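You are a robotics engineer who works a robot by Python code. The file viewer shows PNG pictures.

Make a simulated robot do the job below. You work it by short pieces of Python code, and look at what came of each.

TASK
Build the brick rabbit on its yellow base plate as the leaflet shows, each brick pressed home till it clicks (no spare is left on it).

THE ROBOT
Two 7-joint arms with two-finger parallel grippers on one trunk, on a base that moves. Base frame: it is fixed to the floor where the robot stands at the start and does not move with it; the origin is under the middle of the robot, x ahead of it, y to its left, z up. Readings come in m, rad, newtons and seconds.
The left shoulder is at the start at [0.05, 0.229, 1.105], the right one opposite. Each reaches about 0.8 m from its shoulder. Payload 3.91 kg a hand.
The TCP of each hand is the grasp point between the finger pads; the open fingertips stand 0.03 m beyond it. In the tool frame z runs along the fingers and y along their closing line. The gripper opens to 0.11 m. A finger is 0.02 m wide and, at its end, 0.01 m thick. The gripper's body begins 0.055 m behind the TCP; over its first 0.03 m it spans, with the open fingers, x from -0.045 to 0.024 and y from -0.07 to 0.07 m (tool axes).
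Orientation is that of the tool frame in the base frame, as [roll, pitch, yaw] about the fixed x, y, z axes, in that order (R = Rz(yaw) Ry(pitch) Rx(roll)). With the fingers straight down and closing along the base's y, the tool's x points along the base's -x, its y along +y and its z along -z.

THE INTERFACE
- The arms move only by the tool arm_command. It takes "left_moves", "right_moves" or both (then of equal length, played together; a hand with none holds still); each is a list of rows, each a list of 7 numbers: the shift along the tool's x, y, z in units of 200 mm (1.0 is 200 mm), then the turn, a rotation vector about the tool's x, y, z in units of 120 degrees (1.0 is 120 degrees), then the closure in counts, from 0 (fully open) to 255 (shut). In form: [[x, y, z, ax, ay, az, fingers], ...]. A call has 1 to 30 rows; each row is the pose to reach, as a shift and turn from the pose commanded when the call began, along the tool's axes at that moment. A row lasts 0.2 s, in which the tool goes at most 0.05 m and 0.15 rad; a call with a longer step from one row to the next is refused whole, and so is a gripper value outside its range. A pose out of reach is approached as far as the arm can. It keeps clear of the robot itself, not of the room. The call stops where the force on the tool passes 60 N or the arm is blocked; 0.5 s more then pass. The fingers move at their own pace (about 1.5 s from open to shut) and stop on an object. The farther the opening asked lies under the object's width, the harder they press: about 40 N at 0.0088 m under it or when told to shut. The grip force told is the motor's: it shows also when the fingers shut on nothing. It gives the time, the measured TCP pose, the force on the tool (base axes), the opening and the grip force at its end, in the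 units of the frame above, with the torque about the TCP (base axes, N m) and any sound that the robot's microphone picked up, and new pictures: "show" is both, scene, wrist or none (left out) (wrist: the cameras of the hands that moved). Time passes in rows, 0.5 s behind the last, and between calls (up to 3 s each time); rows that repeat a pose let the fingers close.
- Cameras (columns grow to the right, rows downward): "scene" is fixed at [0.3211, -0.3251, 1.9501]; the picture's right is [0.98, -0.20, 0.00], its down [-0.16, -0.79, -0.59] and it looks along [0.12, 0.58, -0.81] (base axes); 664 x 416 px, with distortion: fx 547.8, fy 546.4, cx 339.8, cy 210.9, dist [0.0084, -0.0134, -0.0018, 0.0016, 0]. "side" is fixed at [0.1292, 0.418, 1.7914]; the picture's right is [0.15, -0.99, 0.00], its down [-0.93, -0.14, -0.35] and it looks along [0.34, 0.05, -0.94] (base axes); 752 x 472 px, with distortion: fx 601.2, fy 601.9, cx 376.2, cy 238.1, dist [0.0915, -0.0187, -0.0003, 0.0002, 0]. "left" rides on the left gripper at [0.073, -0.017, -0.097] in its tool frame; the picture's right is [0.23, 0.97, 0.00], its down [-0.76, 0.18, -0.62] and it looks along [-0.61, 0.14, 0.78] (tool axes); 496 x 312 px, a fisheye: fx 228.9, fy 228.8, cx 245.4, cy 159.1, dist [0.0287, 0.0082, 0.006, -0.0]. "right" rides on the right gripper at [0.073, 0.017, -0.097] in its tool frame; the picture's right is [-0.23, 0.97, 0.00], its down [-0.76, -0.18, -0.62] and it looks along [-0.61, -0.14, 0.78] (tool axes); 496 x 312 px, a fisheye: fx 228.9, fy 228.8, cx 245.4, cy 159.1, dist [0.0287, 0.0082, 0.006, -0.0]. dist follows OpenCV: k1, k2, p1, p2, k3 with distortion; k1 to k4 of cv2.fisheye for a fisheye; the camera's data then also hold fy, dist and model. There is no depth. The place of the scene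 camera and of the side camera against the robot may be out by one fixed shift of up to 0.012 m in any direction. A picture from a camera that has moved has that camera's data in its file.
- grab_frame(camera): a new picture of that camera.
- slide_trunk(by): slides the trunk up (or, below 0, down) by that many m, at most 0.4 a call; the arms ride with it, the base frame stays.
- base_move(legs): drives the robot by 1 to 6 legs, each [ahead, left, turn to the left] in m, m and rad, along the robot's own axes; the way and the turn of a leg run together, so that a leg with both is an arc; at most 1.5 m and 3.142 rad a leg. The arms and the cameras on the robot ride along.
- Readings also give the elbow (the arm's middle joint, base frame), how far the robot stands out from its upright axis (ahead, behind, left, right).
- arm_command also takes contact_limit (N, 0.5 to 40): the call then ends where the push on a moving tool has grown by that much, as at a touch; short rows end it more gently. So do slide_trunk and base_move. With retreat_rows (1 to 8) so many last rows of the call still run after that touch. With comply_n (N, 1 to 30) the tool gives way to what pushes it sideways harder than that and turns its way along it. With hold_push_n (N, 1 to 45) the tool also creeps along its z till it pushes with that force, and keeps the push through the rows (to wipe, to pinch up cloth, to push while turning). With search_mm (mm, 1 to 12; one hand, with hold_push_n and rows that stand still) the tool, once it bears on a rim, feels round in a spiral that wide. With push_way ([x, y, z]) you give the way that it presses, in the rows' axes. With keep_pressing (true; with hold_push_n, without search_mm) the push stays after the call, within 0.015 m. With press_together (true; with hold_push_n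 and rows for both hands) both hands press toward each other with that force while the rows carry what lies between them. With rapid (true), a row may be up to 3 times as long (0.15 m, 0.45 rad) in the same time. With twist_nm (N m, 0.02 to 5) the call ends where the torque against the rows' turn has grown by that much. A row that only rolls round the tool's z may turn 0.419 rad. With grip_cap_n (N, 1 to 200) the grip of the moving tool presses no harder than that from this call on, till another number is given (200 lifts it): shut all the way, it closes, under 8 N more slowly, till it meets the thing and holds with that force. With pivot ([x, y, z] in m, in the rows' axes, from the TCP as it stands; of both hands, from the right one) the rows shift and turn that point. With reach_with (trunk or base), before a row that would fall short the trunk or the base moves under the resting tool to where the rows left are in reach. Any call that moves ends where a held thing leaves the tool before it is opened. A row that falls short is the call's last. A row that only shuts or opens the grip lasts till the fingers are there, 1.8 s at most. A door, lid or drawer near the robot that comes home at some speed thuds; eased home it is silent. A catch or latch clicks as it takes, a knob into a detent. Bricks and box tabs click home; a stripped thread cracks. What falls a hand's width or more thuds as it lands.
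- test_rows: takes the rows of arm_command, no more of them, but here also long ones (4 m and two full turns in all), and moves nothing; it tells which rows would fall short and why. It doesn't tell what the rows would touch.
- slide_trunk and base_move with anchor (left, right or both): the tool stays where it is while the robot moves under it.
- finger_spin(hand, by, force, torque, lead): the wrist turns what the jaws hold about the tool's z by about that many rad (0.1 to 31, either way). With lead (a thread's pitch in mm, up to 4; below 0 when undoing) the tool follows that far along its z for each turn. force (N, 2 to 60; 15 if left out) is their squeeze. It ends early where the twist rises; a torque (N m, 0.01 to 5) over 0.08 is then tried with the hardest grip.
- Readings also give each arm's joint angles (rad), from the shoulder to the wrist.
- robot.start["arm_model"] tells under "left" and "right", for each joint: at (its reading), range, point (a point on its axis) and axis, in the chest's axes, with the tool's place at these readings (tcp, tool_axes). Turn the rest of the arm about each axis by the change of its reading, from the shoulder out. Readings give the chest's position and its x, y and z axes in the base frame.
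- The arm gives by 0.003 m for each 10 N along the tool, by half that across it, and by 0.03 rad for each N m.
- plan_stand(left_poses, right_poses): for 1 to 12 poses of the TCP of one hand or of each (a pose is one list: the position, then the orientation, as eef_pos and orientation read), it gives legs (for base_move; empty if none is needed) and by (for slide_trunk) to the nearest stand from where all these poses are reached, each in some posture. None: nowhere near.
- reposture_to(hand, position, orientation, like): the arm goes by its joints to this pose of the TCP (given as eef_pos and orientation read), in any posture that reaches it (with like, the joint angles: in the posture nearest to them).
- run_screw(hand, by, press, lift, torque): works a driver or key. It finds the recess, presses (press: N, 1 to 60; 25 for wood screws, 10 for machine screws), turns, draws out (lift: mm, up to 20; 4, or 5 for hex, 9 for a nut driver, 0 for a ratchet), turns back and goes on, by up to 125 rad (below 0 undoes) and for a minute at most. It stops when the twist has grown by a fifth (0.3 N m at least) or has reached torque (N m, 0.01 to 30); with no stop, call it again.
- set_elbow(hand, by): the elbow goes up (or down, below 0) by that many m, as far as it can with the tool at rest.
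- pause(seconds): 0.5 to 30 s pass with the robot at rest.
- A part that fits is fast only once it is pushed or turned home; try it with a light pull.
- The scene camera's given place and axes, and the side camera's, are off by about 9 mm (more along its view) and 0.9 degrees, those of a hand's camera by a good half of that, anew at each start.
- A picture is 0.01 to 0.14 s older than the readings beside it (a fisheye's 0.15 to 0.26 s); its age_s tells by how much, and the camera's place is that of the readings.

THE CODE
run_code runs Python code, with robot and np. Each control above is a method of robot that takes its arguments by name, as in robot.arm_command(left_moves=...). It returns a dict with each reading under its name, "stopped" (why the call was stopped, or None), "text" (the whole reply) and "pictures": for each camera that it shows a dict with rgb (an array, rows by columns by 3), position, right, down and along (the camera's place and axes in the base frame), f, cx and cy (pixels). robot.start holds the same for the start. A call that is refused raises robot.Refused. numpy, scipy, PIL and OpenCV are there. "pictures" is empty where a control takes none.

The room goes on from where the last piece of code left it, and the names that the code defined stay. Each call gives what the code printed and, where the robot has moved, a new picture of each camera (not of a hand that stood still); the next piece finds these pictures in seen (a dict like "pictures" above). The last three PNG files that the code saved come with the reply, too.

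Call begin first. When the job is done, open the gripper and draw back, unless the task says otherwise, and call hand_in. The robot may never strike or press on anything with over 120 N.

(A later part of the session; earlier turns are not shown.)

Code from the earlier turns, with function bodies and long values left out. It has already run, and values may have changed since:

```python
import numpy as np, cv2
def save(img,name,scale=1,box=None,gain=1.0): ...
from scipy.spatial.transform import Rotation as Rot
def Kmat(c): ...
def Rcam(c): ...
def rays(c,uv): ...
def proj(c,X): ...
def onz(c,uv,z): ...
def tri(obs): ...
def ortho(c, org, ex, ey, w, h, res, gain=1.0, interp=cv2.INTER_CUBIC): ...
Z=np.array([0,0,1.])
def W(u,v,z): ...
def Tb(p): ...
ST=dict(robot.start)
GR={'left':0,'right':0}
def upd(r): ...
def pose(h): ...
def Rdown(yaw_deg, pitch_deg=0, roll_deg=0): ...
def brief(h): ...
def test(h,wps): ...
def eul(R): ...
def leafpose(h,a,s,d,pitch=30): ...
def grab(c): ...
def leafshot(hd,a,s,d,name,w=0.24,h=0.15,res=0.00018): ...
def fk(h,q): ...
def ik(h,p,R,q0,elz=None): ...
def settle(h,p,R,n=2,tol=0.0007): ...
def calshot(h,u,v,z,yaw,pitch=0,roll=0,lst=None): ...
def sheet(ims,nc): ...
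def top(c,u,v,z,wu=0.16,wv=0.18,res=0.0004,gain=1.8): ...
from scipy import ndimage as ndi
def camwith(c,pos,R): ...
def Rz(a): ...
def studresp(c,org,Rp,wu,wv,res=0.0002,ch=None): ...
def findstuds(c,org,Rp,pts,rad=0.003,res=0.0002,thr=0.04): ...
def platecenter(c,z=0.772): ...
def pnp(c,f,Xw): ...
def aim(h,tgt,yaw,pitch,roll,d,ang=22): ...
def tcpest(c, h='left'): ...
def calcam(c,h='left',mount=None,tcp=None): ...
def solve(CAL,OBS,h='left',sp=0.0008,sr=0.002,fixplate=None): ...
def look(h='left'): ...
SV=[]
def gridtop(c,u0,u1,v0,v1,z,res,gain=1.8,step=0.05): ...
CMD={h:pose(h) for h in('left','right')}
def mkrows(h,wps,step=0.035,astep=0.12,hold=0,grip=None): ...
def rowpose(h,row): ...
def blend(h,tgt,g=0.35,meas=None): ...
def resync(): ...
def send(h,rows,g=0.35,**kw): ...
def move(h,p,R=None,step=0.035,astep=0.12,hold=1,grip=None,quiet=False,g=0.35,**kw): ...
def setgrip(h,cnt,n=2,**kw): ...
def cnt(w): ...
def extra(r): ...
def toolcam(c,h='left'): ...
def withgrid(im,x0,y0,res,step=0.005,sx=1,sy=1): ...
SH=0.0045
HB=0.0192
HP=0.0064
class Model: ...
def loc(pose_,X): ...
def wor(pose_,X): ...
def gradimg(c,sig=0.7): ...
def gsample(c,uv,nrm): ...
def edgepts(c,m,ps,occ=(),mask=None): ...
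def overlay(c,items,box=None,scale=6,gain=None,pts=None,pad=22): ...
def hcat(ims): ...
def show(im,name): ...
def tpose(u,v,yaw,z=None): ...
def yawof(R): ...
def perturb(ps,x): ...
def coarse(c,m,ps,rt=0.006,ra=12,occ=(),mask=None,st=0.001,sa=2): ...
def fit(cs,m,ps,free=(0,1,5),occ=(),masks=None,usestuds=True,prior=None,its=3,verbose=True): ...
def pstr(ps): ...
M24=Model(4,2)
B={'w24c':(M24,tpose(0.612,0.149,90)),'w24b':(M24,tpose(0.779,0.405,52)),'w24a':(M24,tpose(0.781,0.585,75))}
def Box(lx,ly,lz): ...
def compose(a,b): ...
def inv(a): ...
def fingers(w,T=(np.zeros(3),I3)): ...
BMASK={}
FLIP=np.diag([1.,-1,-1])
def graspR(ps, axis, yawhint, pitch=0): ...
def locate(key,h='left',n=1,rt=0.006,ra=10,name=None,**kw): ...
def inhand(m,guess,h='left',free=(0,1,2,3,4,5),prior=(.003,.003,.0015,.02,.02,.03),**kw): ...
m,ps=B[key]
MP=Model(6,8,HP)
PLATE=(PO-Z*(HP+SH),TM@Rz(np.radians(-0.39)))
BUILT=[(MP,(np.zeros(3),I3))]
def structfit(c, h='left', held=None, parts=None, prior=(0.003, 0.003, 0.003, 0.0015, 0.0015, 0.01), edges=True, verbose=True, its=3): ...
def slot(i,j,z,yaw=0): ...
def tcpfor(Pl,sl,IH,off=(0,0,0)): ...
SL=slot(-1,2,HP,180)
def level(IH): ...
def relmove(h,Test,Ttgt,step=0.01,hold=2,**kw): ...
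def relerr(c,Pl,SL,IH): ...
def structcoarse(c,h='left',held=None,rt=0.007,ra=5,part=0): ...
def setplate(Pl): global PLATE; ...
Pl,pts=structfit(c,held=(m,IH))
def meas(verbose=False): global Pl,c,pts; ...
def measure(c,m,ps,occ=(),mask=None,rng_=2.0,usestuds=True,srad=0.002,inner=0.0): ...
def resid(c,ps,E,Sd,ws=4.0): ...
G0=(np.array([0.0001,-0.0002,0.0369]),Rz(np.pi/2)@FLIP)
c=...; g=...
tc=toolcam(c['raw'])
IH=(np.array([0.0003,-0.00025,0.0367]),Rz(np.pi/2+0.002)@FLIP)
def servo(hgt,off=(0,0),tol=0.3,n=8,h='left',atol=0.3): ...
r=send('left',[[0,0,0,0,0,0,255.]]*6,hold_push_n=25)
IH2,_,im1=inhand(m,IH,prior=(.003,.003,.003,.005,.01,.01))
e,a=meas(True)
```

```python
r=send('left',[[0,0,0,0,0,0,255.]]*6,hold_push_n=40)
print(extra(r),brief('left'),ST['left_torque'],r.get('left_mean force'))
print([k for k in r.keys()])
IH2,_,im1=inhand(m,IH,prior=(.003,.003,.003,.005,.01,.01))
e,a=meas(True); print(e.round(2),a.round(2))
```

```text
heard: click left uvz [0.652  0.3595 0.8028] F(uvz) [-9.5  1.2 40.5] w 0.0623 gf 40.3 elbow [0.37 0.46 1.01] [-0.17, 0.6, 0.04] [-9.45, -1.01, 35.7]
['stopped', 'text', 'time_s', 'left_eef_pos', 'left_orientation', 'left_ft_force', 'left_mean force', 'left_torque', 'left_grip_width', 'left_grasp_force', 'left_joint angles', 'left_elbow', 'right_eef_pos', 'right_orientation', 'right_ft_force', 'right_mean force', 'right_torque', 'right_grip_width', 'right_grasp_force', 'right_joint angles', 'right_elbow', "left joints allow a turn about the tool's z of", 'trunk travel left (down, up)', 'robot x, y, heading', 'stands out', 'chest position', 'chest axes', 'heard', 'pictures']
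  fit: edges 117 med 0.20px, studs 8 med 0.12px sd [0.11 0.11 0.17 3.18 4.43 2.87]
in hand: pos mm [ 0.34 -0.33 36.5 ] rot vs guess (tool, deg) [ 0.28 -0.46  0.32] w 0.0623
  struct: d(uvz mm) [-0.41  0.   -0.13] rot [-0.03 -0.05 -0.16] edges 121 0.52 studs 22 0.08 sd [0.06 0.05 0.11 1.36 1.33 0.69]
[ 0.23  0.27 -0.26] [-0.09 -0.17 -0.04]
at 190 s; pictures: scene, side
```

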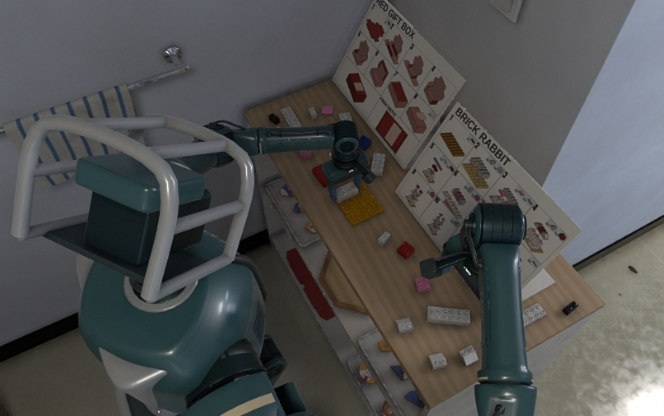

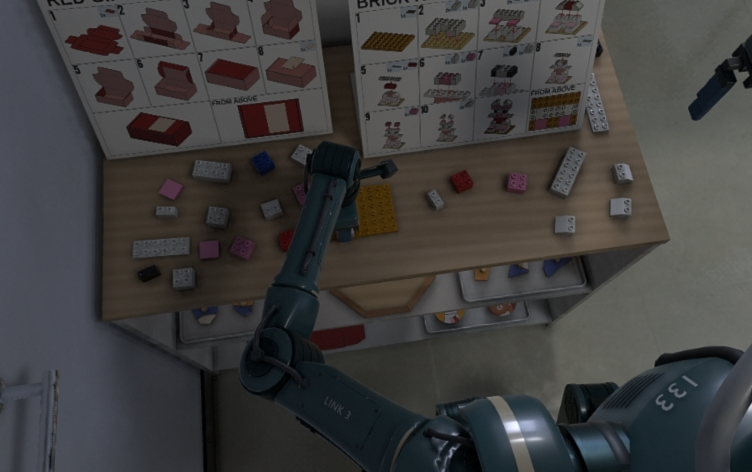

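```python
print(brief('left'))
r=send('left',[[0,0,0,0,0,0,255.]]*6,hold_push_n=2)
print(extra(r),brief('left'))
r=setgrip('left',cnt(0.074),2); print(extra(r),brief('left'))
resync()
move('left',CMD['left'][0]+Z*0.05,step=0.01,hold=2)
BUILT.append((m,SL))
c=look(); Pl,pts=structfit(c,parts=[0]); setplate(Pl); print(pstr(PLATE))
ps,Ms=fit(c,m,compose(Pl,SL),free=(0,1,2,5)); print('brick vs slot',((compose(inv(Pl),ps)[0]-SL[0])*1000).round(2))
show(overlay(c,[(mm,compose(Pl,p)) for mm,p in BUILT],pts=pts,scale=4),'a.png')
```

```text
left uvz [0.6521 0.3595 0.8028] F(uvz) [-8.   1.1 41.1] w 0.0623 gf 40.3 elbow [0.37 0.46 1.01]
 left uvz [0.6518 0.3596 0.8029] F(uvz) [ 0.5 -0.5  3.3] w 0.0623 gf 39.2 elbow [0.37 0.46 1.01]
 left uvz [0.6511 0.3592 0.8009] F(uvz) [-0.8  0.4  0.2] w 0.0741 gf 0.1 elbow [0.37 0.46 1.02]
left uvz [0.6515 0.3593 0.8531] F(uvz) [ 0.2 -0.8 -0.3] w 0.0741 gf 0.0 elbow [0.37 0.47 1.03] err 2.2mm 0.00deg stopped: None 
  struct: d(uvz mm) [-0.69  0.43  0.17] rot [-0.   -0.05 -0.2 ] edges 183 0.40 studs 25 0.07 sd [0.12 0.12 0.13 1.34 1.4  0.8 ]
uvz [0.6686 0.3278 0.7596] yaw 0.94
  fit: edges 180 med 0.20px, studs 8 med 0.10px sd [0.05 0.12 0.26 2.15]
brick vs slot [ 0.2  -0.17  0.79]
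at 195 s; pictures: scene, left, side, a.png
```

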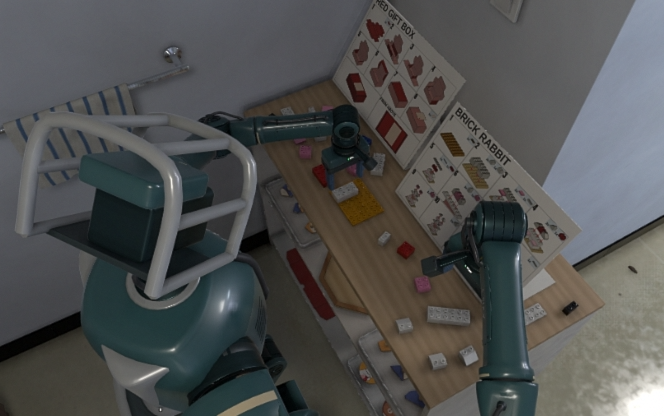

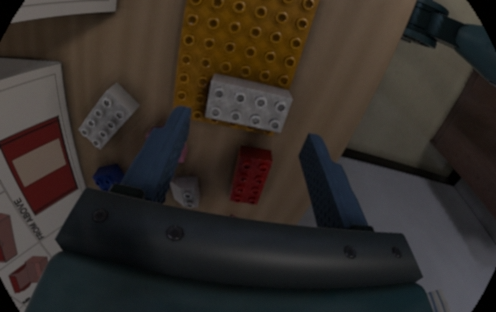

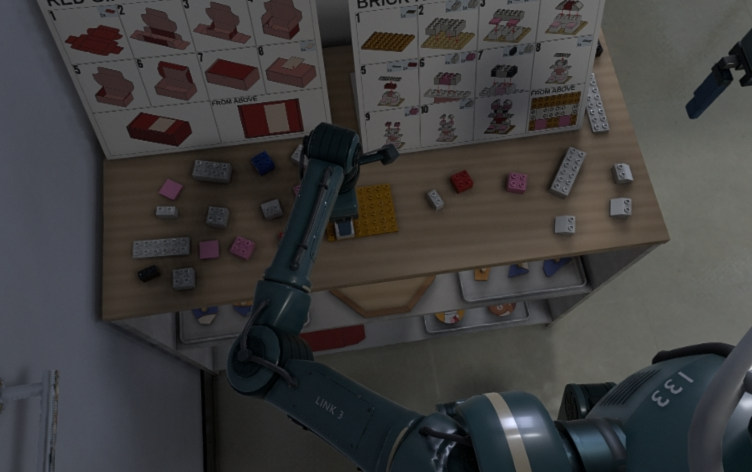

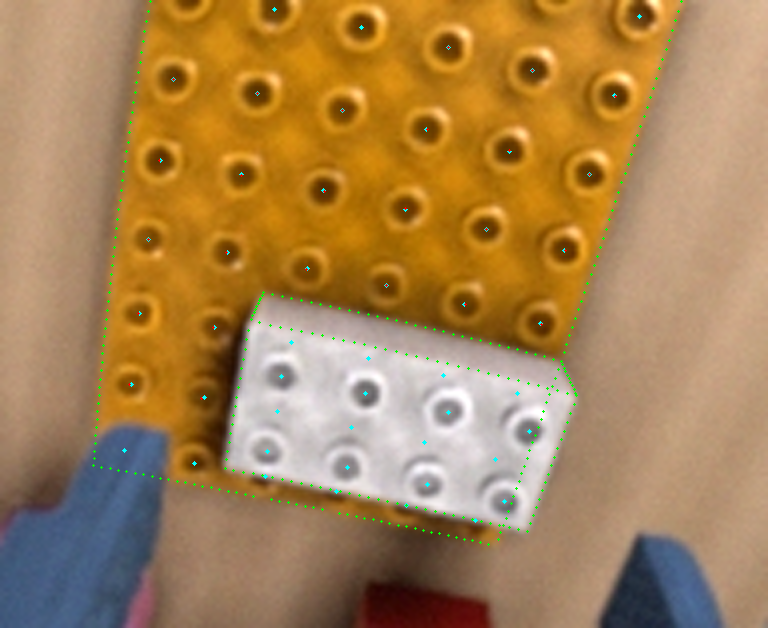

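```python
M22=Model(2,2);M12=Model(2,1);MT=Model(2,2,HP,'tile');MS=Model(2,2,HB,'slope');M26=Model(6,2);MP26=Model(6,2,HP);MP28=Model(8,2,HP)
del B['w24c']
B.update({'tileA':(MT,tpose(0.75,0.655,55)),'w12A':(M12,tpose(0.711,0.668,82)),'w22A':(M22,tpose(0.692,0.581,-13)),'slopeA':(MS,tpose(0.693,0.485,14)),
'p22A':(M22,tpose(0.716,0.425,18)),'pl26':(MP26,tpose(0.648,0.675,87)),'tileB':(MT,tpose(0.632,0.598,0)),'p22B':(M22,tpose(0.625,0.541,-30)),'r24':(M24,tpose(0.62,0.445,90)),
'blackA':(M12,tpose(0.605,0.69,100)),'w22B':(M22,tpose(0.584,0.644,0)),'blue':(M22,tpose(0.785,0.49,25)),
'w12B':(M12,tpose(0.668,0.187,22)),'r22':(M22,tpose(0.697,0.133,17)),'p22C':(M22,tpose(0.68,0.034,-17)),'w26':(M26,tpose(0.688,-0.062,-37)),
'slopeB':(MS,tpose(0.672,-0.148,90)),'slopeC':(MS,tpose(0.607,-0.135,80)),'slopeD':(MS,tpose(0.588,-0.033,85)),'pl28':(MP28,tpose(0.82,-0.14,0)),'blackB':(M12,tpose(0.945,-0.153,0))})
move('left',W(0.62,0.36,0.93),Rdown(60))
move('right',W(0.45,-0.33,1.08),Rdown(0))
r=upd(robot.base_move(legs=[[0.075,0.06,0]])); print(r['stopped'],extra(r),Tb(list(ST['robot x, y, heading'][:2])+[0]),ST['robot x, y, heading'],ST['stands out']); resync()
print(brief('left'))
move('left',W(0.66,0.63,0.90),Rdown(75),hold=2,grip=0)
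c=look(); SV.append(c)
items=[]
for k in ['tileA','w12A','w22A','pl26','tileB','blackA','w22B','w24a']:
    m,ps=B[k]; occ=fingers(0.11,c['tcpe'])
    try:
        ps=coarse(c,m,ps,0.007,12,occ,BMASK['left']); ps,Ms=fit(c,m,ps,occ=occ,masks=[BMASK['left']],verbose=False); B[k]=(m,ps); print(k,pstr(ps)); items.append(B[k])
    except Exception as ex: print(k,ex)
show(overlay(c,items,scale=4),'a.png')
```

```text
left uvz [0.6188 0.3598 0.9289] F(uvz) [ 0.3 -0.7  0.2] w 0.0741 gf 0.0 elbow [0.36 0.5  1.06] err 1.7mm 0.42deg stopped: None 
right uvz [ 0.4505 -0.333   1.0785] F(uvz) [ 0.1 -0.2  0.6] w 0.1100 gf 0.0 elbow [ 0.22 -0.51  1.19] err 3.4mm 0.25deg stopped: None 
None  [0.2228 0.0861 0.    ] [0.1894, 0.1455, 0.277] [0.531, 0.295, 0.544, 0.6]
left uvz [0.6979 0.4203 0.9288] F(uvz) [ 0.4  0.2 -0.1] w 0.0741 gf 0.0 elbow [0.44 0.56 1.06]
left uvz [0.6607 0.6301 0.8999] F(uvz) [-0.7  0.1  1.1] w 0.1101 gf 0.1 elbow [0.36 0.6  1.1 ] err 0.7mm 0.22deg stopped: None 
tileA uvz [0.7576 0.6617 0.7597] yaw 55.69
w12A uvz [0.7126 0.6712 0.7597] yaw 81.51
w22A uvz [0.6908 0.5824 0.7597] yaw -14.68
pl26 uvz [0.6481 0.6847 0.7597] yaw 86.52
tileB uvz [0.6324 0.6022 0.7597] yaw -0.98
blackA uvz [0.603  0.6975 0.7597] yaw 107.34
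w22B uvz [0.5824 0.6458 0.7597] yaw -1.01
w24a uvz [0.7838 0.5871 0.7597] yaw 75.54
at 203 s; pictures: scene, right, left, side, a.png
```

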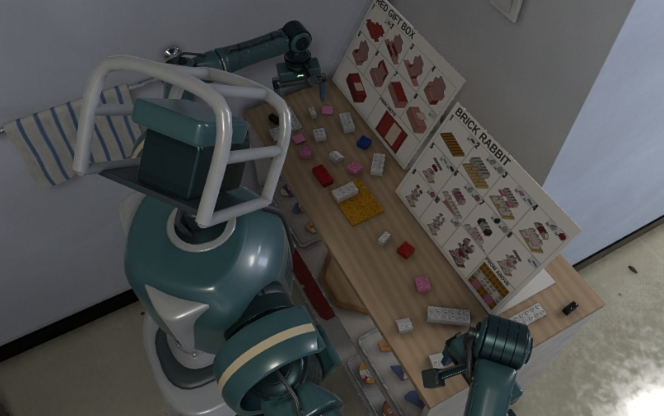

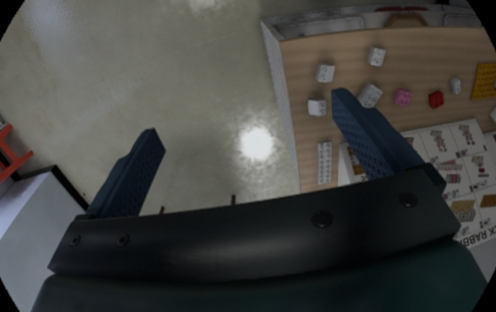

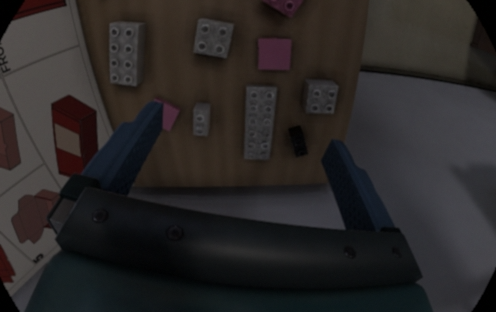

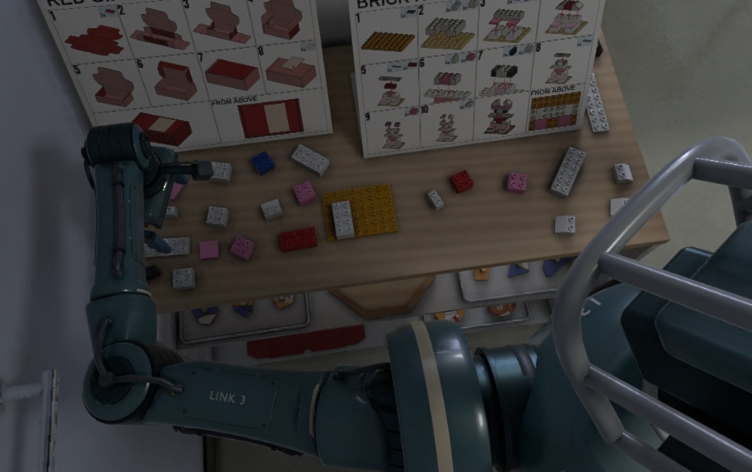

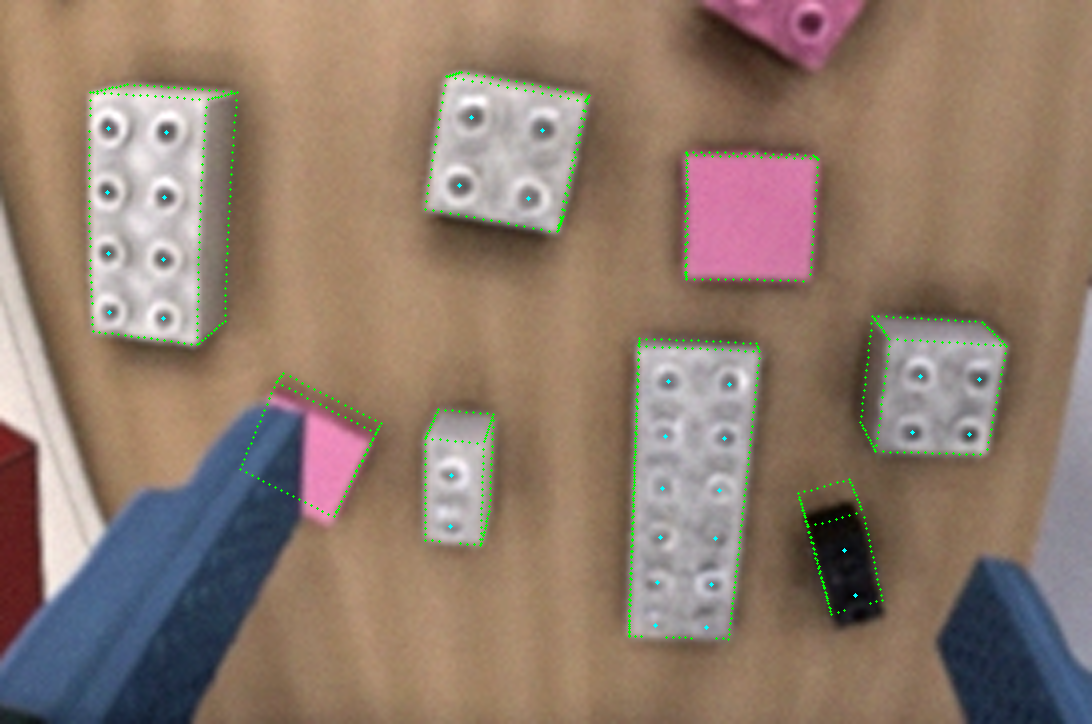

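```python
B['tileA']=(MT,tpose(0.755,0.666,55.7)); B['blackA']=(M12,tpose(0.6005,0.704,107))
def coarse(c,m,ps,rt=0.006,ra=12,occ=(),mask=None,st=0.001,sa=2):
    P,uv,nr,Sil=edgepts(c,m,ps,occ,mask); best=(-1,None); wt=np.where(Sil,1,0.15); wt=wt/wt.sum()
    g=np.arange(-rt,rt+1e-9,st); sh=np.array([[a,b,0] for a in g for b in g])
    for a in np.arange(-ra,ra+1e-9,sa):
        Ra=Rz(np.radians(a)); X=wor(ps,(P@Ra.T)[None]+sh[:,None])
        s=np.sqrt(gsample(c,proj(c,X),np.broadcast_to(nr,X.shape[:-1]+(2,))))@wt
        k=s.argmax()
        if s[k]>best[0]: best=(s[k],np.r_[sh[k],0,0,np.radians(a)])
    return perturb(ps,best[1])
def clearance(key,p,R,w):
    pts=np.array([[x,s*(w/2+y),0] for s in(-1,1) for x in np.linspace(-.0105,.0105,6) for y in (0,.006,.012)])@R.T+p
    out=[]
    for k,(mm,ps) in list(B.items())+[('plate',(MP,PLATE))]:
        if k==key: continue
        q=loc(ps,pts); d=np.hypot(np.maximum(np.abs(q[:,0])-mm.a,0),np.maximum(np.abs(q[:,1])-mm.b,0)).min(); out.append((round(d*1000,1),k))
    return sorted(out)[:2]
IMS=[]
def approach(key,axis,yawhint,tip=0.0065,off=(0,0),margin=0.014,h='left',via=None,rt=0.006,**kw):
    global GP
    m,ps=B[key]; wd=2*(m.a if axis=='x' else m.b)
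    def gp():
        m,ps=B[key]; return wor(ps,np.array([off[0],off[1],0]))+Z*(0.03+tip),Rdown(graspR(ps,axis,yawhint))
    p,R=gp(); cl=clearance(key,p,R,wd+margin); print('clear',cl,'yaw',round(graspR(ps,axis,yawhint),1))
    t=test(h,[(p+Z*0.05,R),(p,R)])
    if 'every row' not in t: print(t); return False
    zs=max(SAFEZ,p[2]+0.05); p0=CMD[h][0]
    if p0[2]<zs-0.005: move(h,np.r_[p0[:2],zs],quiet=True)
    if via is not None: move(h,via[0],via[1],quiet=True)
    move(h,np.r_[p[:2],zs],R,grip=cnt(wd+margin+0.02),quiet=True)
    move(h,p+Z*0.04,R,hold=3,quiet=True)
    c,im1=locate(key,h,rt=rt,**kw); p,R=gp()
    move(h,p+Z*0.026,R,hold=2,quiet=True,grip=cnt(wd+margin))
    c,im2=locate(key,h,rt=0.002,ra=4,**kw); p,R=gp(); cl=clearance(key,p,R,wd+margin)
    if cl[0][0]<1.5: print('too tight',cl); IMS[:]=[im1,im2]; return False
    r=relmove(h,c['tcpe'],(p,R),step=0.005,contact_limit=4)
    c,im2=locate(key,h,rt=0,**kw); p,R=gp(); d=compose(inv(c['tcpe']),(p,R))[0]
    print('grasp offset (tool mm)',(d*1000).round(2),brief(h))
    if r['stopped']: IMS[:]=[im1,im2]; return False
    if abs(d[0])>0.0008 or abs(d[2])>0.0008 or abs(d[1])>0.0015:
        relmove(h,c['tcpe'],(p,R),step=0.003,contact_limit=4)
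        c,im2=locate(key,h,rt=0,**kw); p,R=gp(); d=compose(inv(c['tcpe']),(p,R))[0]; print('grasp offset (tool mm)',(d*1000).round(2))
    GP=compose(inv(c['tcpe']),B[key][1]); IMS[:]=[im1,im2]
    return True
def squared(g):
    a=np.arctan2(g[1][1,0],g[1][0,0]); a=np.round(a/(np.pi/2))*np.pi/2
    return (np.array([g[0][0],0,g[0][2]]),Rz(a)@FLIP)
def take(key,h='left',**kw):
    global IH,m,IHraw
    m=B[key][0]; r=setgrip(h,255,3); print(brief(h),extra(r))
    move(h,CMD[h][0]+Z*0.045,step=0.012,quiet=True)
    g=squared(GP); print('expected',(g[0]*1000).round(2))
    IHraw,c,im=inhand(m,g,h,prior=(.002,.002,.001,.004,.008,.008),**kw); IMS.append(im)
    IH=level(IHraw); IH[0][1]*=0.4; del B[key]
SAFEZ=0.87
if approach('w22A','x',75): take('w22A')
show(hcat(IMS),'a.png')
```

```text
clear [(np.float64(7.4), 'tileB'), (np.float64(33.5), 'p22B')] yaw 75.3
  fit: edges 124 med 0.20px, studs 4 med 0.08px sd [0.05 0.06 4.52]
w22A uvz [0.691  0.5823 0.7597] yaw -14.59
  fit: edges 122 med 0.20px, studs 4 med 0.14px sd [0.05 0.06 4.45]
w22A uvz [0.6909 0.582  0.7597] yaw -14.57
  fit: edges 116 med 0.30px, studs 4 med 0.11px sd [0.04 0.06 4.04]
w22A uvz [0.6916 0.5823 0.7597] yaw -14.83
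grasp offset (tool mm) [-0.94 -1.24 -0.52] left uvz [0.69   0.5817 0.7951] F(uvz) [-0.5 -0.4  1.5] w 0.0460 gf 0.1 elbow [0.4  0.57 1.05]
  fit: edges 116 med 0.30px, studs 4 med 0.10px sd [0.04 0.06 3.78]
w22A uvz [0.6907 0.5822 0.7597] yaw -14.80
grasp offset (tool mm) [-0.45 -0.38 -0.27]
left uvz [0.6912 0.5813 0.7974] F(uvz) [ 0.3 -0.5  0.1] w 0.0304 gf 40.3 elbow [0.39 0.57 1.04] 
expected [-0.3   0.   36.23]
  fit: edges 60 med 0.20px, studs 4 med 0.11px sd [0.14 0.19 0.31 3.36 5.33 4.49]
in hand: pos mm [-0.25 -0.36 36.95] rot vs guess (tool, deg) [-0.01 -0.28  0.3 ] w 0.0304
at 214 s; pictures: scene, left, side, a.png
```

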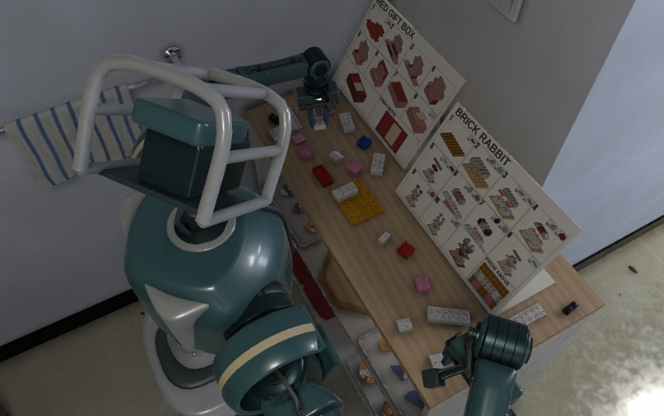

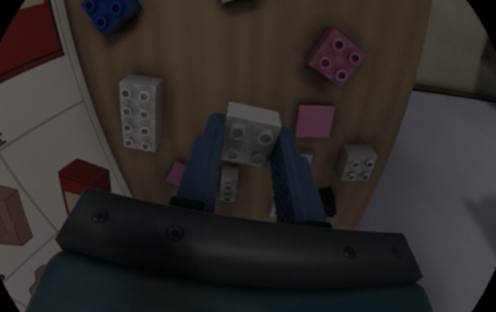

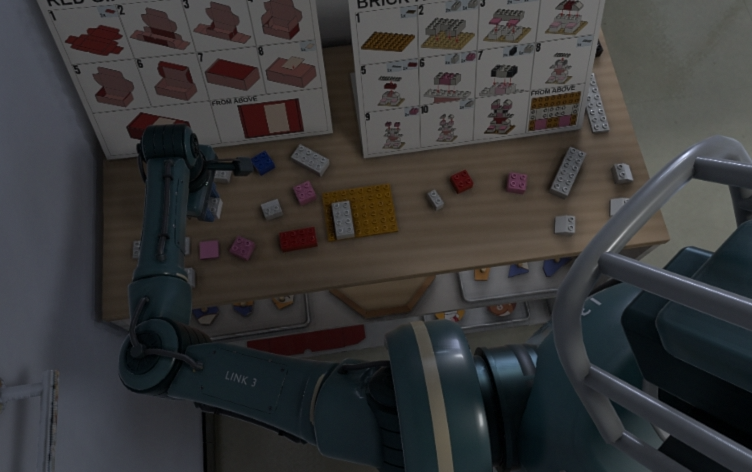

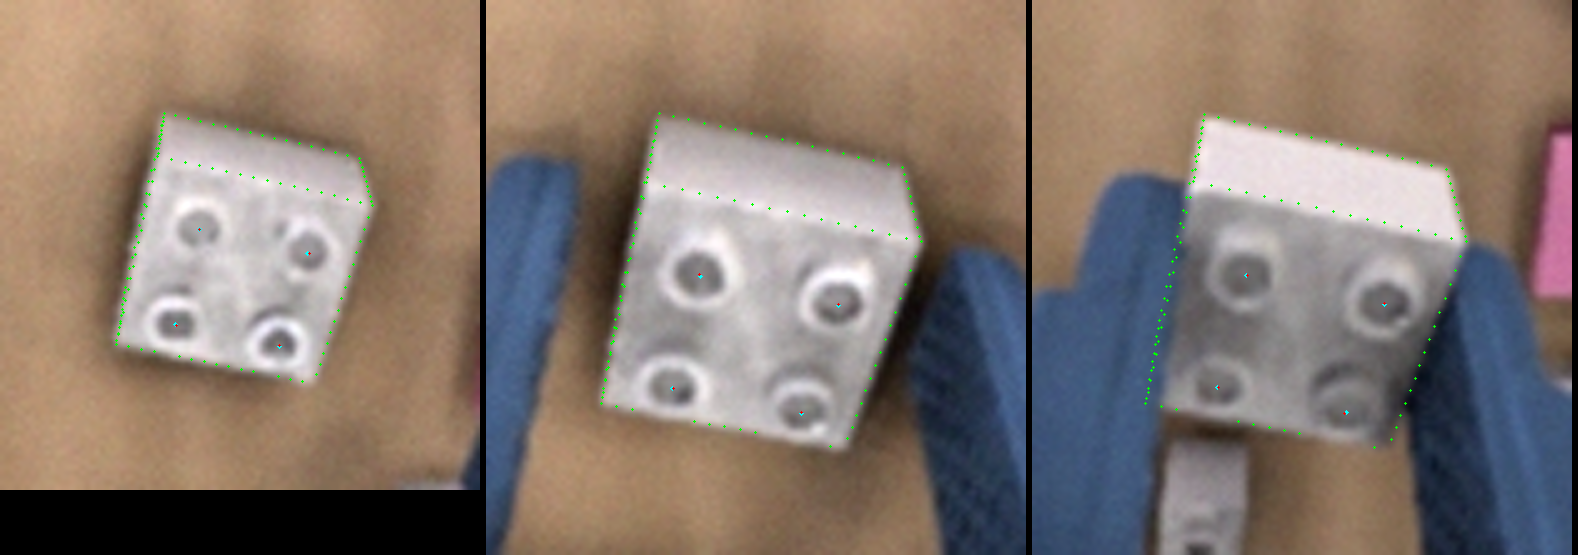

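```python
def slotfor(i,j,z,toolyaw):
    Rb=Rdown(toolyaw)@IH[1]; y=90*np.round(yawof(Rb)/90); return slot(i,j,z,y)
PARTS=None
def meas(verbose=False,h='left'):
    global c,Pl,pts
    c=look(h); Pl,pts=structfit(c,h,held=(m,IH),verbose=verbose,its=2,parts=PARTS); return relerr(c,Pl,SL,IH)
def servo(hgt,off=(0,0),tol=0.35,n=7,h='left',atol=0.35,ztol=0.9):
    for i in range(n):
        e,a=meas(h=h); d=np.array([off[0],off[1],hgt])-e
        ok=np.abs(d[:2]).max()<tol and abs(d[2])<ztol and abs(a[2])<atol and np.abs(a[:2]).max()<0.5
        if ok or i==n-1: print('   servo',i,e.round(2),a.round(2),ok); return ok
        k=1.0 if np.abs(d[:2]).max()>1.5 else 0.6
        dd=np.r_[d[:2]*k,d[2]*(1 if abs(d[2])>0.5 else 0.5)]/1000
        aa=-np.radians(a)*np.where(np.abs(a)>0.6,1,0.5)
        Rw=Rot.from_rotvec(Pl[1]@aa).as_matrix(); p,R=CMD[h]; bc=R@IH[0]
        kw=dict(contact_limit=5) if d[2]<-2 else {}
        r=move(h,p+Pl[1]@dd+bc-Rw@bc,Rw@R,step=0.004 if kw else 0.008,hold=2,quiet=True,g=0,**kw)
        if r['stopped']: e,a=meas(h=h); print('   touched at',e.round(2),a.round(2)); return None
def view(scale=4,held=True,pad=22):
    its=[(mm,compose(Pl,p)) for mm,p in BUILT[-4:]]+([(m,compose(c['tcpe'],IH))] if held else [])
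    return overlay(c,its,pts=pts,scale=scale,pad=pad)
def hover(sl,hgt=28,off=(0,0),h='left',via=None):
    global SL
    SL=sl; p,R=tcpfor(PLATE,SL,IH,(off[0]/1000,off[1]/1000,hgt/1000)); zs=max(SAFEZ,p[2]); p0=CMD[h][0]
    t=test(h,[(np.r_[p0[:2],max(zs,p0[2])],None)]+([via] if via else [])+[(np.r_[p[:2],zs],R),(p-Z*(hgt/1000+0.015),R)])
    if 'every row' not in t: print(t); return False
    if p0[2]<zs-0.005: move(h,np.r_[p0[:2],zs],quiet=True)
    if via: move(h,*via,quiet=True)
    move(h,np.r_[p[:2],zs],R,quiet=True)
    if zs>p[2]+0.001: move(h,p,R,step=0.015,hold=2,quiet=True)
    e,a=meas(True,h); print('hover',e.round(2),a.round(2)); setplate(Pl); return True
def touch(h='left',tries=3,tol=0.35):
    for i in range(tries):
        r=move(h,CMD[h][0]-Z*0.008,step=0.0007,contact_limit=4,g=0,quiet=True) if False else send(h,mkrows(h,[(CMD[h][0]-Z*0.008,None)],step=0.0007),g=0,contact_limit=4)
        e,a=meas(h=h); print('touch',e.round(2),a.round(2),'F',Tb(ST[h+'_ft_force']).round(1),bool(r['stopped']),extra(r))
        if e[2]<3.9 or i==tries-1: return e
        move(h,CMD[h][0]+Z*0.003,step=0.002,hold=1,quiet=True,g=0); servo(6.3,tol=tol,h=h)
def press(forces=(25,40),h='left',n=6):
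    for F in forces:
        r=send(h,[[0,0,0,0,0,0,float(GR[h])]]*n,hold_push_n=F); ex=extra(r); Fz=Tb(ST[h+'_ft_force']).round(1)
        e,a=meas(h=h); print('press',F,'->',ex,r['stopped'],'F',Fz,'T',ST[h+'_torque'],e.round(2),a.round(2))
        if 'click' in ex: return True
    return False
def release(h='left',extra_w=0.010,up=0.05,add=True):
    global c,Pl,pts
    r=send(h,[[0,0,0,0,0,0,float(GR[h])]]*6,hold_push_n=2); print('eased',Tb(ST[h+'_ft_force']).round(1),extra(r))
    r=setgrip(h,cnt(ST[h+'_grip_width']+0.0015+extra_w),2); 
    if extra(r): print(extra(r))
    resync(); move(h,CMD[h][0]+Z*up,step=0.01,hold=2,quiet=True)
    if add: BUILT.append((m,SL))
    c=look(h); Pl,pts=structfit(c,h,parts=PARTS); setplate(Pl); print('plate',pstr(PLATE))
if hover(slotfor(0,0,HP,90),28,(0,-1.5)):
    servo(24,(0,-1.5),tol=0.6); servo(6.5,(0,-1.0),tol=0.6); servo(6.3,(0,-0.1)); touch()
show(view(),'a.png')
```

```text
struct: d(uvz mm) [0.69 0.1  1.05] rot [ 0.04 -0.09  0.05] edges 223 0.50 studs 23 0.09 sd [0.09 0.09 0.11 1.32 1.34 0.74]
hover [ 0.29 -1.98 27.76] [-0.28  0.22 -0.18]
   servo 2 [-0.51 -1.29 23.83] [ 0.13  0.05 -0.16] True
   servo 1 [-0.29 -1.45  6.8 ] [0.16 0.06 0.35] True
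   servo 1 [ 0.24 -0.38  5.88] [0.16 0.07 0.34] True
touch [-0.03  0.01  3.71] [0.2  0.04 0.35] F [ 0.5 -0.2  0.3] True
at 228 s; pictures: scene, left, side, a.png
```

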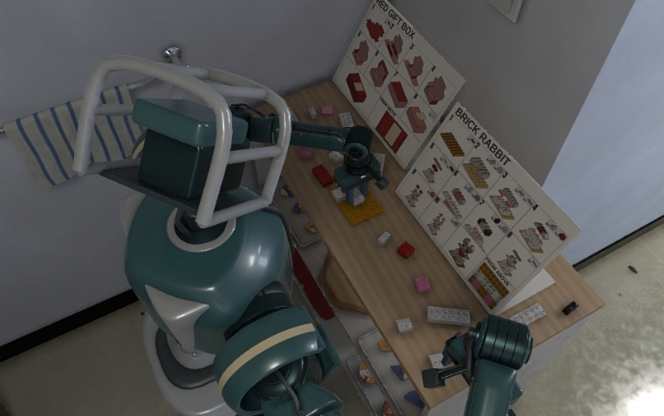

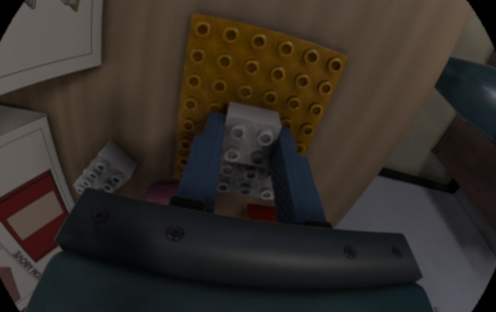

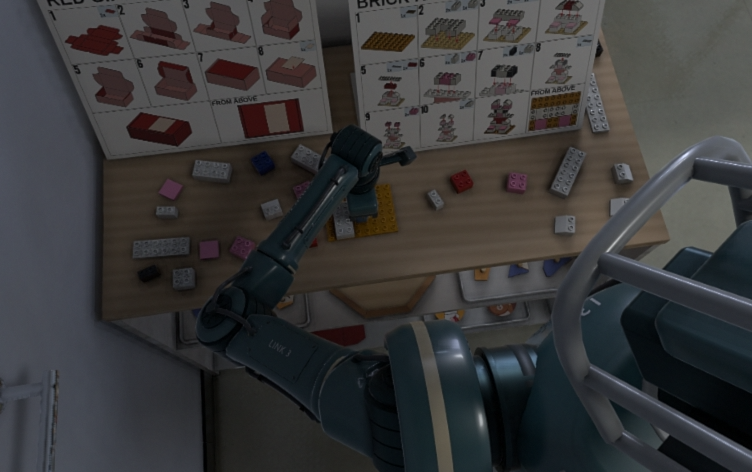

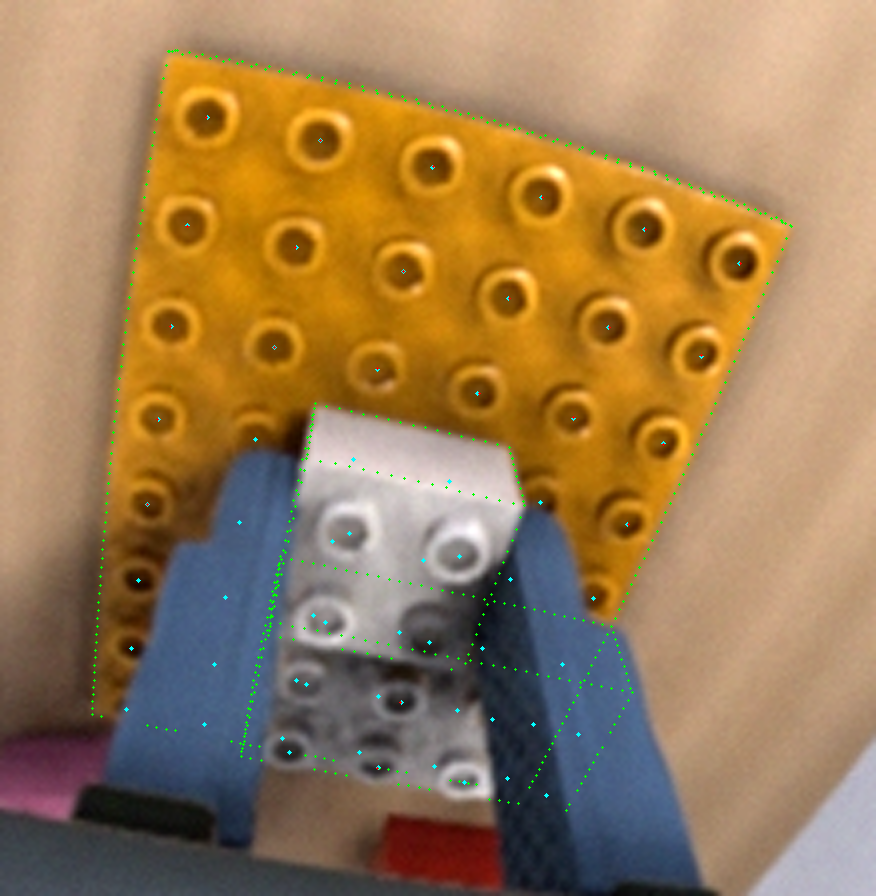

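```python
ok=press((15,25,38))
if ok:
    release(); show(view(held=False),'a.png')
    print(pstr(B['w24b'][1]),clearance('w24b',B['w24b'][1][0],Rdown(graspR(B['w24b'][1],'x',-39)),0.078),clearance('w24b',B['w24b'][1][0],Rdown(graspR(B['w24b'][1],'y',51)),0.046))
    print(pstr(B['w24a'][1]),clearance('w24a',B['w24a'][1][0],Rdown(graspR(B['w24a'][1],'x',-15)),0.078))
```

```text
press 15 -> heard: click None F [-4.9 -0.1 15.1] T [0.15, 0.08, 0.03] [ 0.06  0.37 -0.34] [ 0.06 -0.05 -0.18]
eased [-0.8  1.2  2.3] 
  struct: d(uvz mm) [-0.75 -0.91  1.08] rot [ 0.05 -0.01  0.46] edges 296 0.40 studs 34 0.11 sd [0.1  0.11 0.1  1.28 1.27 0.69]
plate uvz [0.6685 0.327  0.7596] yaw 1.46
uvz [0.7822 0.4059 0.7597] yaw 51.07 [(np.float64(26.7), 'plate'), (np.float64(27.3), 'blue')] [(np.float64(13.3), 'p22A'), (np.float64(36.3), 'blue')]
uvz [0.7838 0.5871 0.7597] yaw 75.54 [(np.float64(25.1), 'tileA'), (np.float64(26.6), 'blue')]
at 234 s; pictures: scene, left, side, a.png
```

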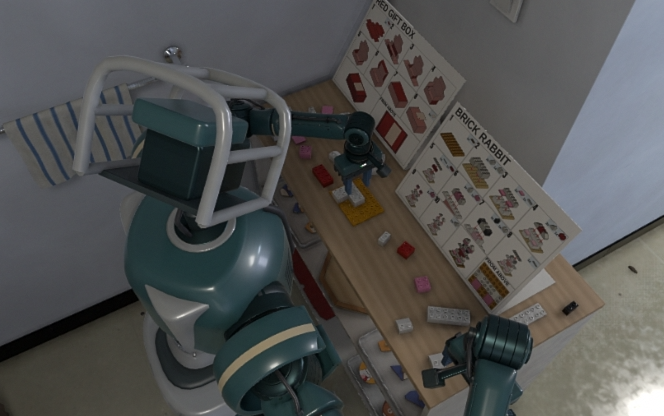

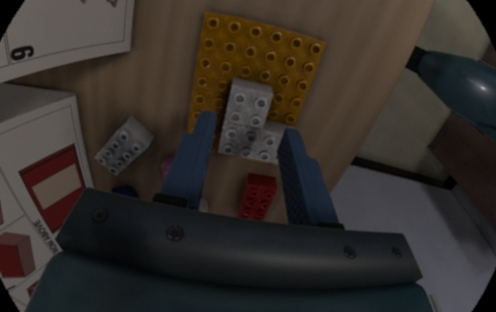

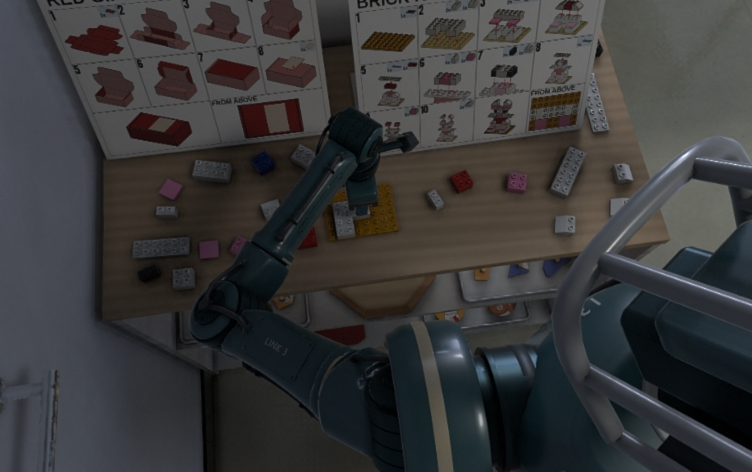

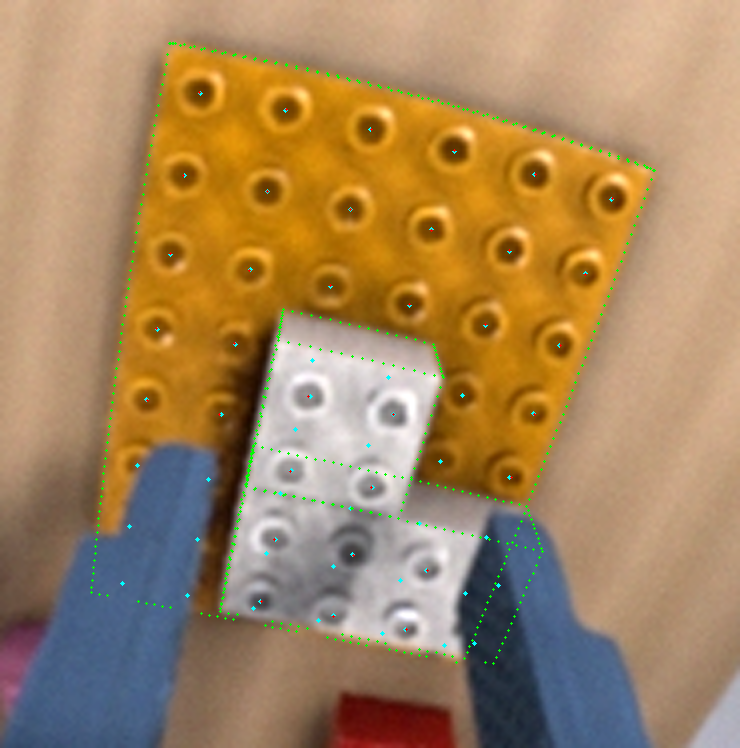

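```python
def touch(h='left',tries=3,tol=0.35,thr=3.95):
    for i in range(tries):
        r=send(h,mkrows(h,[(CMD[h][0]-Z*0.008,None)],step=0.0007),g=0,contact_limit=4)
        e,a=meas(h=h); print('touch',e.round(2),a.round(2),'F',Tb(ST[h+'_ft_force']).round(1),bool(r['stopped']),extra(r))
        if e[2]<thr or i==tries-1: return e
        move(h,CMD[h][0]+Z*0.003,step=0.002,hold=1,quiet=True,g=0); servo(6.3,tol=tol,h=h)
if approach('w24b','x',-39):
    take('w24b'); show(hcat(IMS),'a.png')
    move('left',W(0.70,0.38,0.87),Rdown(20),quiet=True)
    if hover(slotfor(-1,-2,HP,90),28,(0,-1.5)):
        servo(24,(0,-1.5),tol=0.6); servo(6.5,(0,-1.0),tol=0.6); servo(6.3,(0,-0.1)); touch()
        show(view(),'b.png')
else: show(hcat(IMS),'a.png')
```

```text
clear [(np.float64(26.8), 'plate'), (np.float64(27.3), 'blue')] yaw -38.9
  fit: edges 164 med 0.20px, studs 8 med 0.07px sd [0.05 0.04 2.2 ]
w24b uvz [0.7822 0.4051 0.7597] yaw 51.28
  fit: edges 159 med 0.20px, studs 8 med 0.07px sd [0.04 0.04 2.11]
w24b uvz [0.7817 0.4043 0.7597] yaw 51.39
  fit: edges 151 med 0.40px, studs 8 med 0.09px sd [0.04 0.04 2.  ]
w24b uvz [0.7829 0.4044 0.7597] yaw 51.36
grasp offset (tool mm) [ 0.06 -0.04  0.42] left uvz [0.7831 0.4045 0.7953] F(uvz) [0.3 0.1 0.2] w 0.0782 gf 0.1 elbow [0.5  0.49 1.04]
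left uvz [0.783  0.4046 0.7952] F(uvz) [0.5 0.4 0.3] w 0.0624 gf 39.4 elbow [0.5  0.49 1.04] 
expected [ 0.    0.   36.92]
  fit: edges 111 med 0.20px, studs 8 med 0.14px sd [0.12 0.13 0.19 3.   4.66 3.04]
in hand: pos mm [ 0.39 -0.44 35.92] rot vs guess (tool, deg) [ 0.32 -0.13  0.4 ] w 0.0624
  struct: d(uvz mm) [ 0.55 -0.35  0.69] rot [0.11 0.02 0.02] edges 241 0.30 studs 18 0.10 sd [0.09 0.08 0.12 1.32 1.33 0.8 ]
hover [-0.19 -1.64 27.26] [-0.26 -0.17 -0.07]
   servo 2 [-0.02 -1.53 24.08] [0.23 0.09 0.01] True
   servo 1 [-0.19 -0.6   7.22] [0.17 0.05 0.02] True
   servo 1 [-0.22 -0.4   6.01] [ 0.25  0.05 -0.  ] True
touch [-0.02  0.06  3.65] [ 0.28  0.08 -0.21] F [ 0.8 -0.2  0.4] True
at 263 s; pictures: scene, left, side, b.png
```

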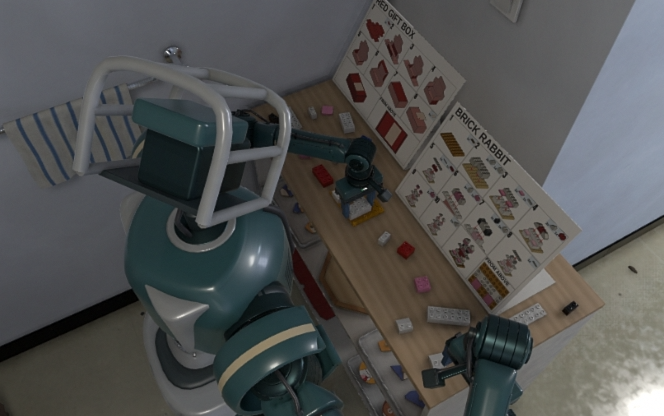

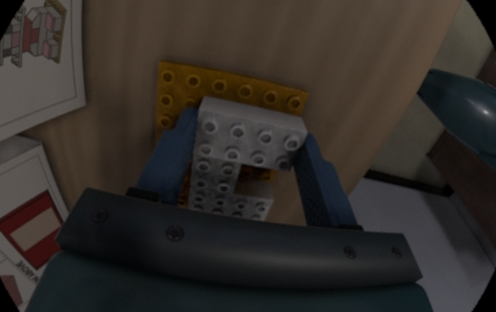

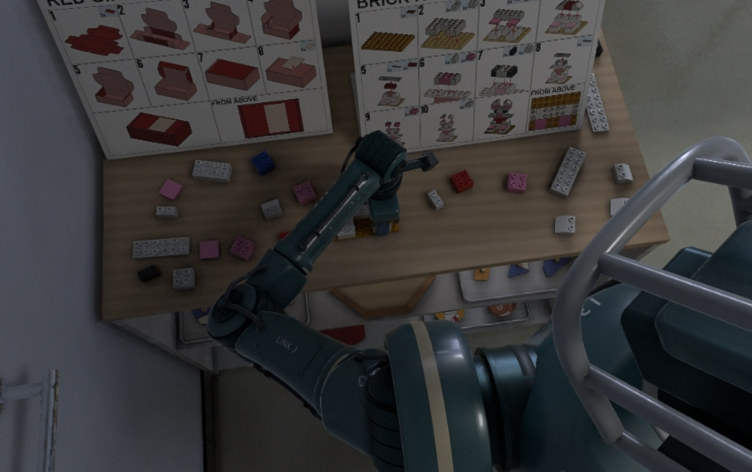

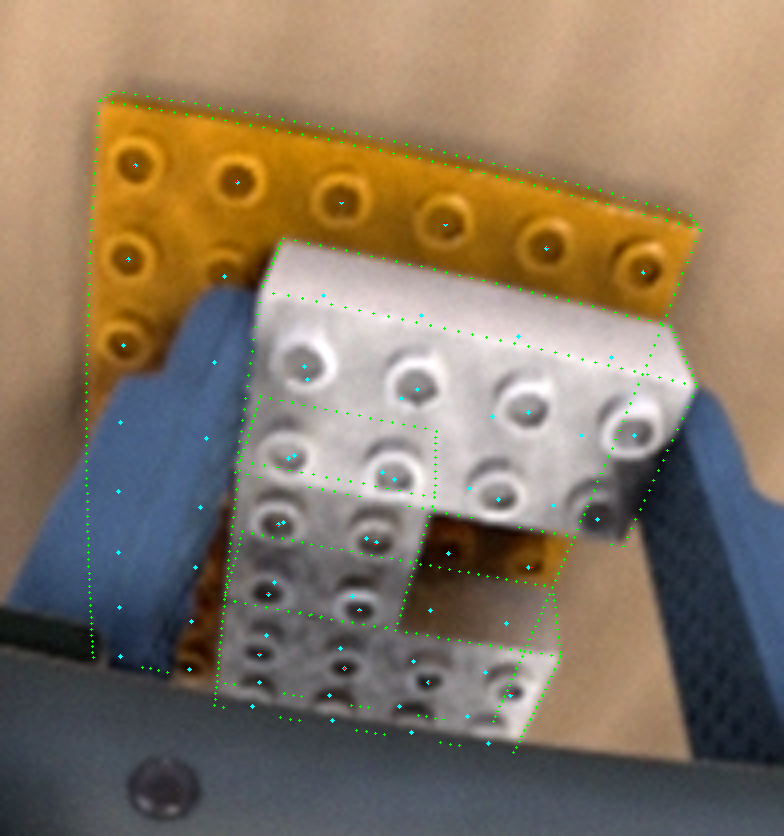

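```python
ok=press((32,40))
if ok:
    release(); show(view(held=False),'a.png')
    move('left',W(0.66,0.12,0.88),Rdown(55),quiet=True)
    ok=approach('w26','x',53,margin=0.014)
    show(hcat(IMS),'b.png')
```

```text
press 32 -> heard: click None F [-6.2  3.2 31.6] T [0.07, 0.23, 0.02] [-0.04  0.15 -0.07] [-0.09 -0.1  -0.18]
eased [-0.2 -0.4  1.2] 
  struct: d(uvz mm) [-0.2  -0.83  0.4 ] rot [0.   0.   0.17] edges 370 0.40 studs 32 0.12 sd [0.1  0.08 0.12 1.11 1.18 0.7 ]
plate uvz [0.6689 0.3258 0.7596] yaw 1.65
clear [(np.float64(23.9), 'slopeD'), (np.float64(24.9), 'pl28')] yaw 53.0
  fit: edges 225 med 0.20px, studs 12 med 0.12px sd [0.04 0.03 1.26]
w26 uvz [ 0.6905 -0.0635  0.7597] yaw -35.00
  fit: edges 211 med 0.10px, studs 12 med 0.12px sd [0.03 0.03 1.17]
w26 uvz [ 0.6907 -0.063   0.7597] yaw -35.04
  fit: edges 194 med 0.30px, studs 12 med 0.13px sd [0.03 0.03 1.16]
w26 uvz [ 0.6914 -0.0637  0.7597] yaw -34.88
grasp offset (tool mm) [-0.78 -0.58 -0.69] left uvz [ 0.6908 -0.0642  0.7958] F(uvz) [-0.3  0.5 -0.1] w 0.1100 gf 0.0 elbow [0.52 0.18 1.04]
at 278 s; pictures: scene, left, side, a.png, b.png
```

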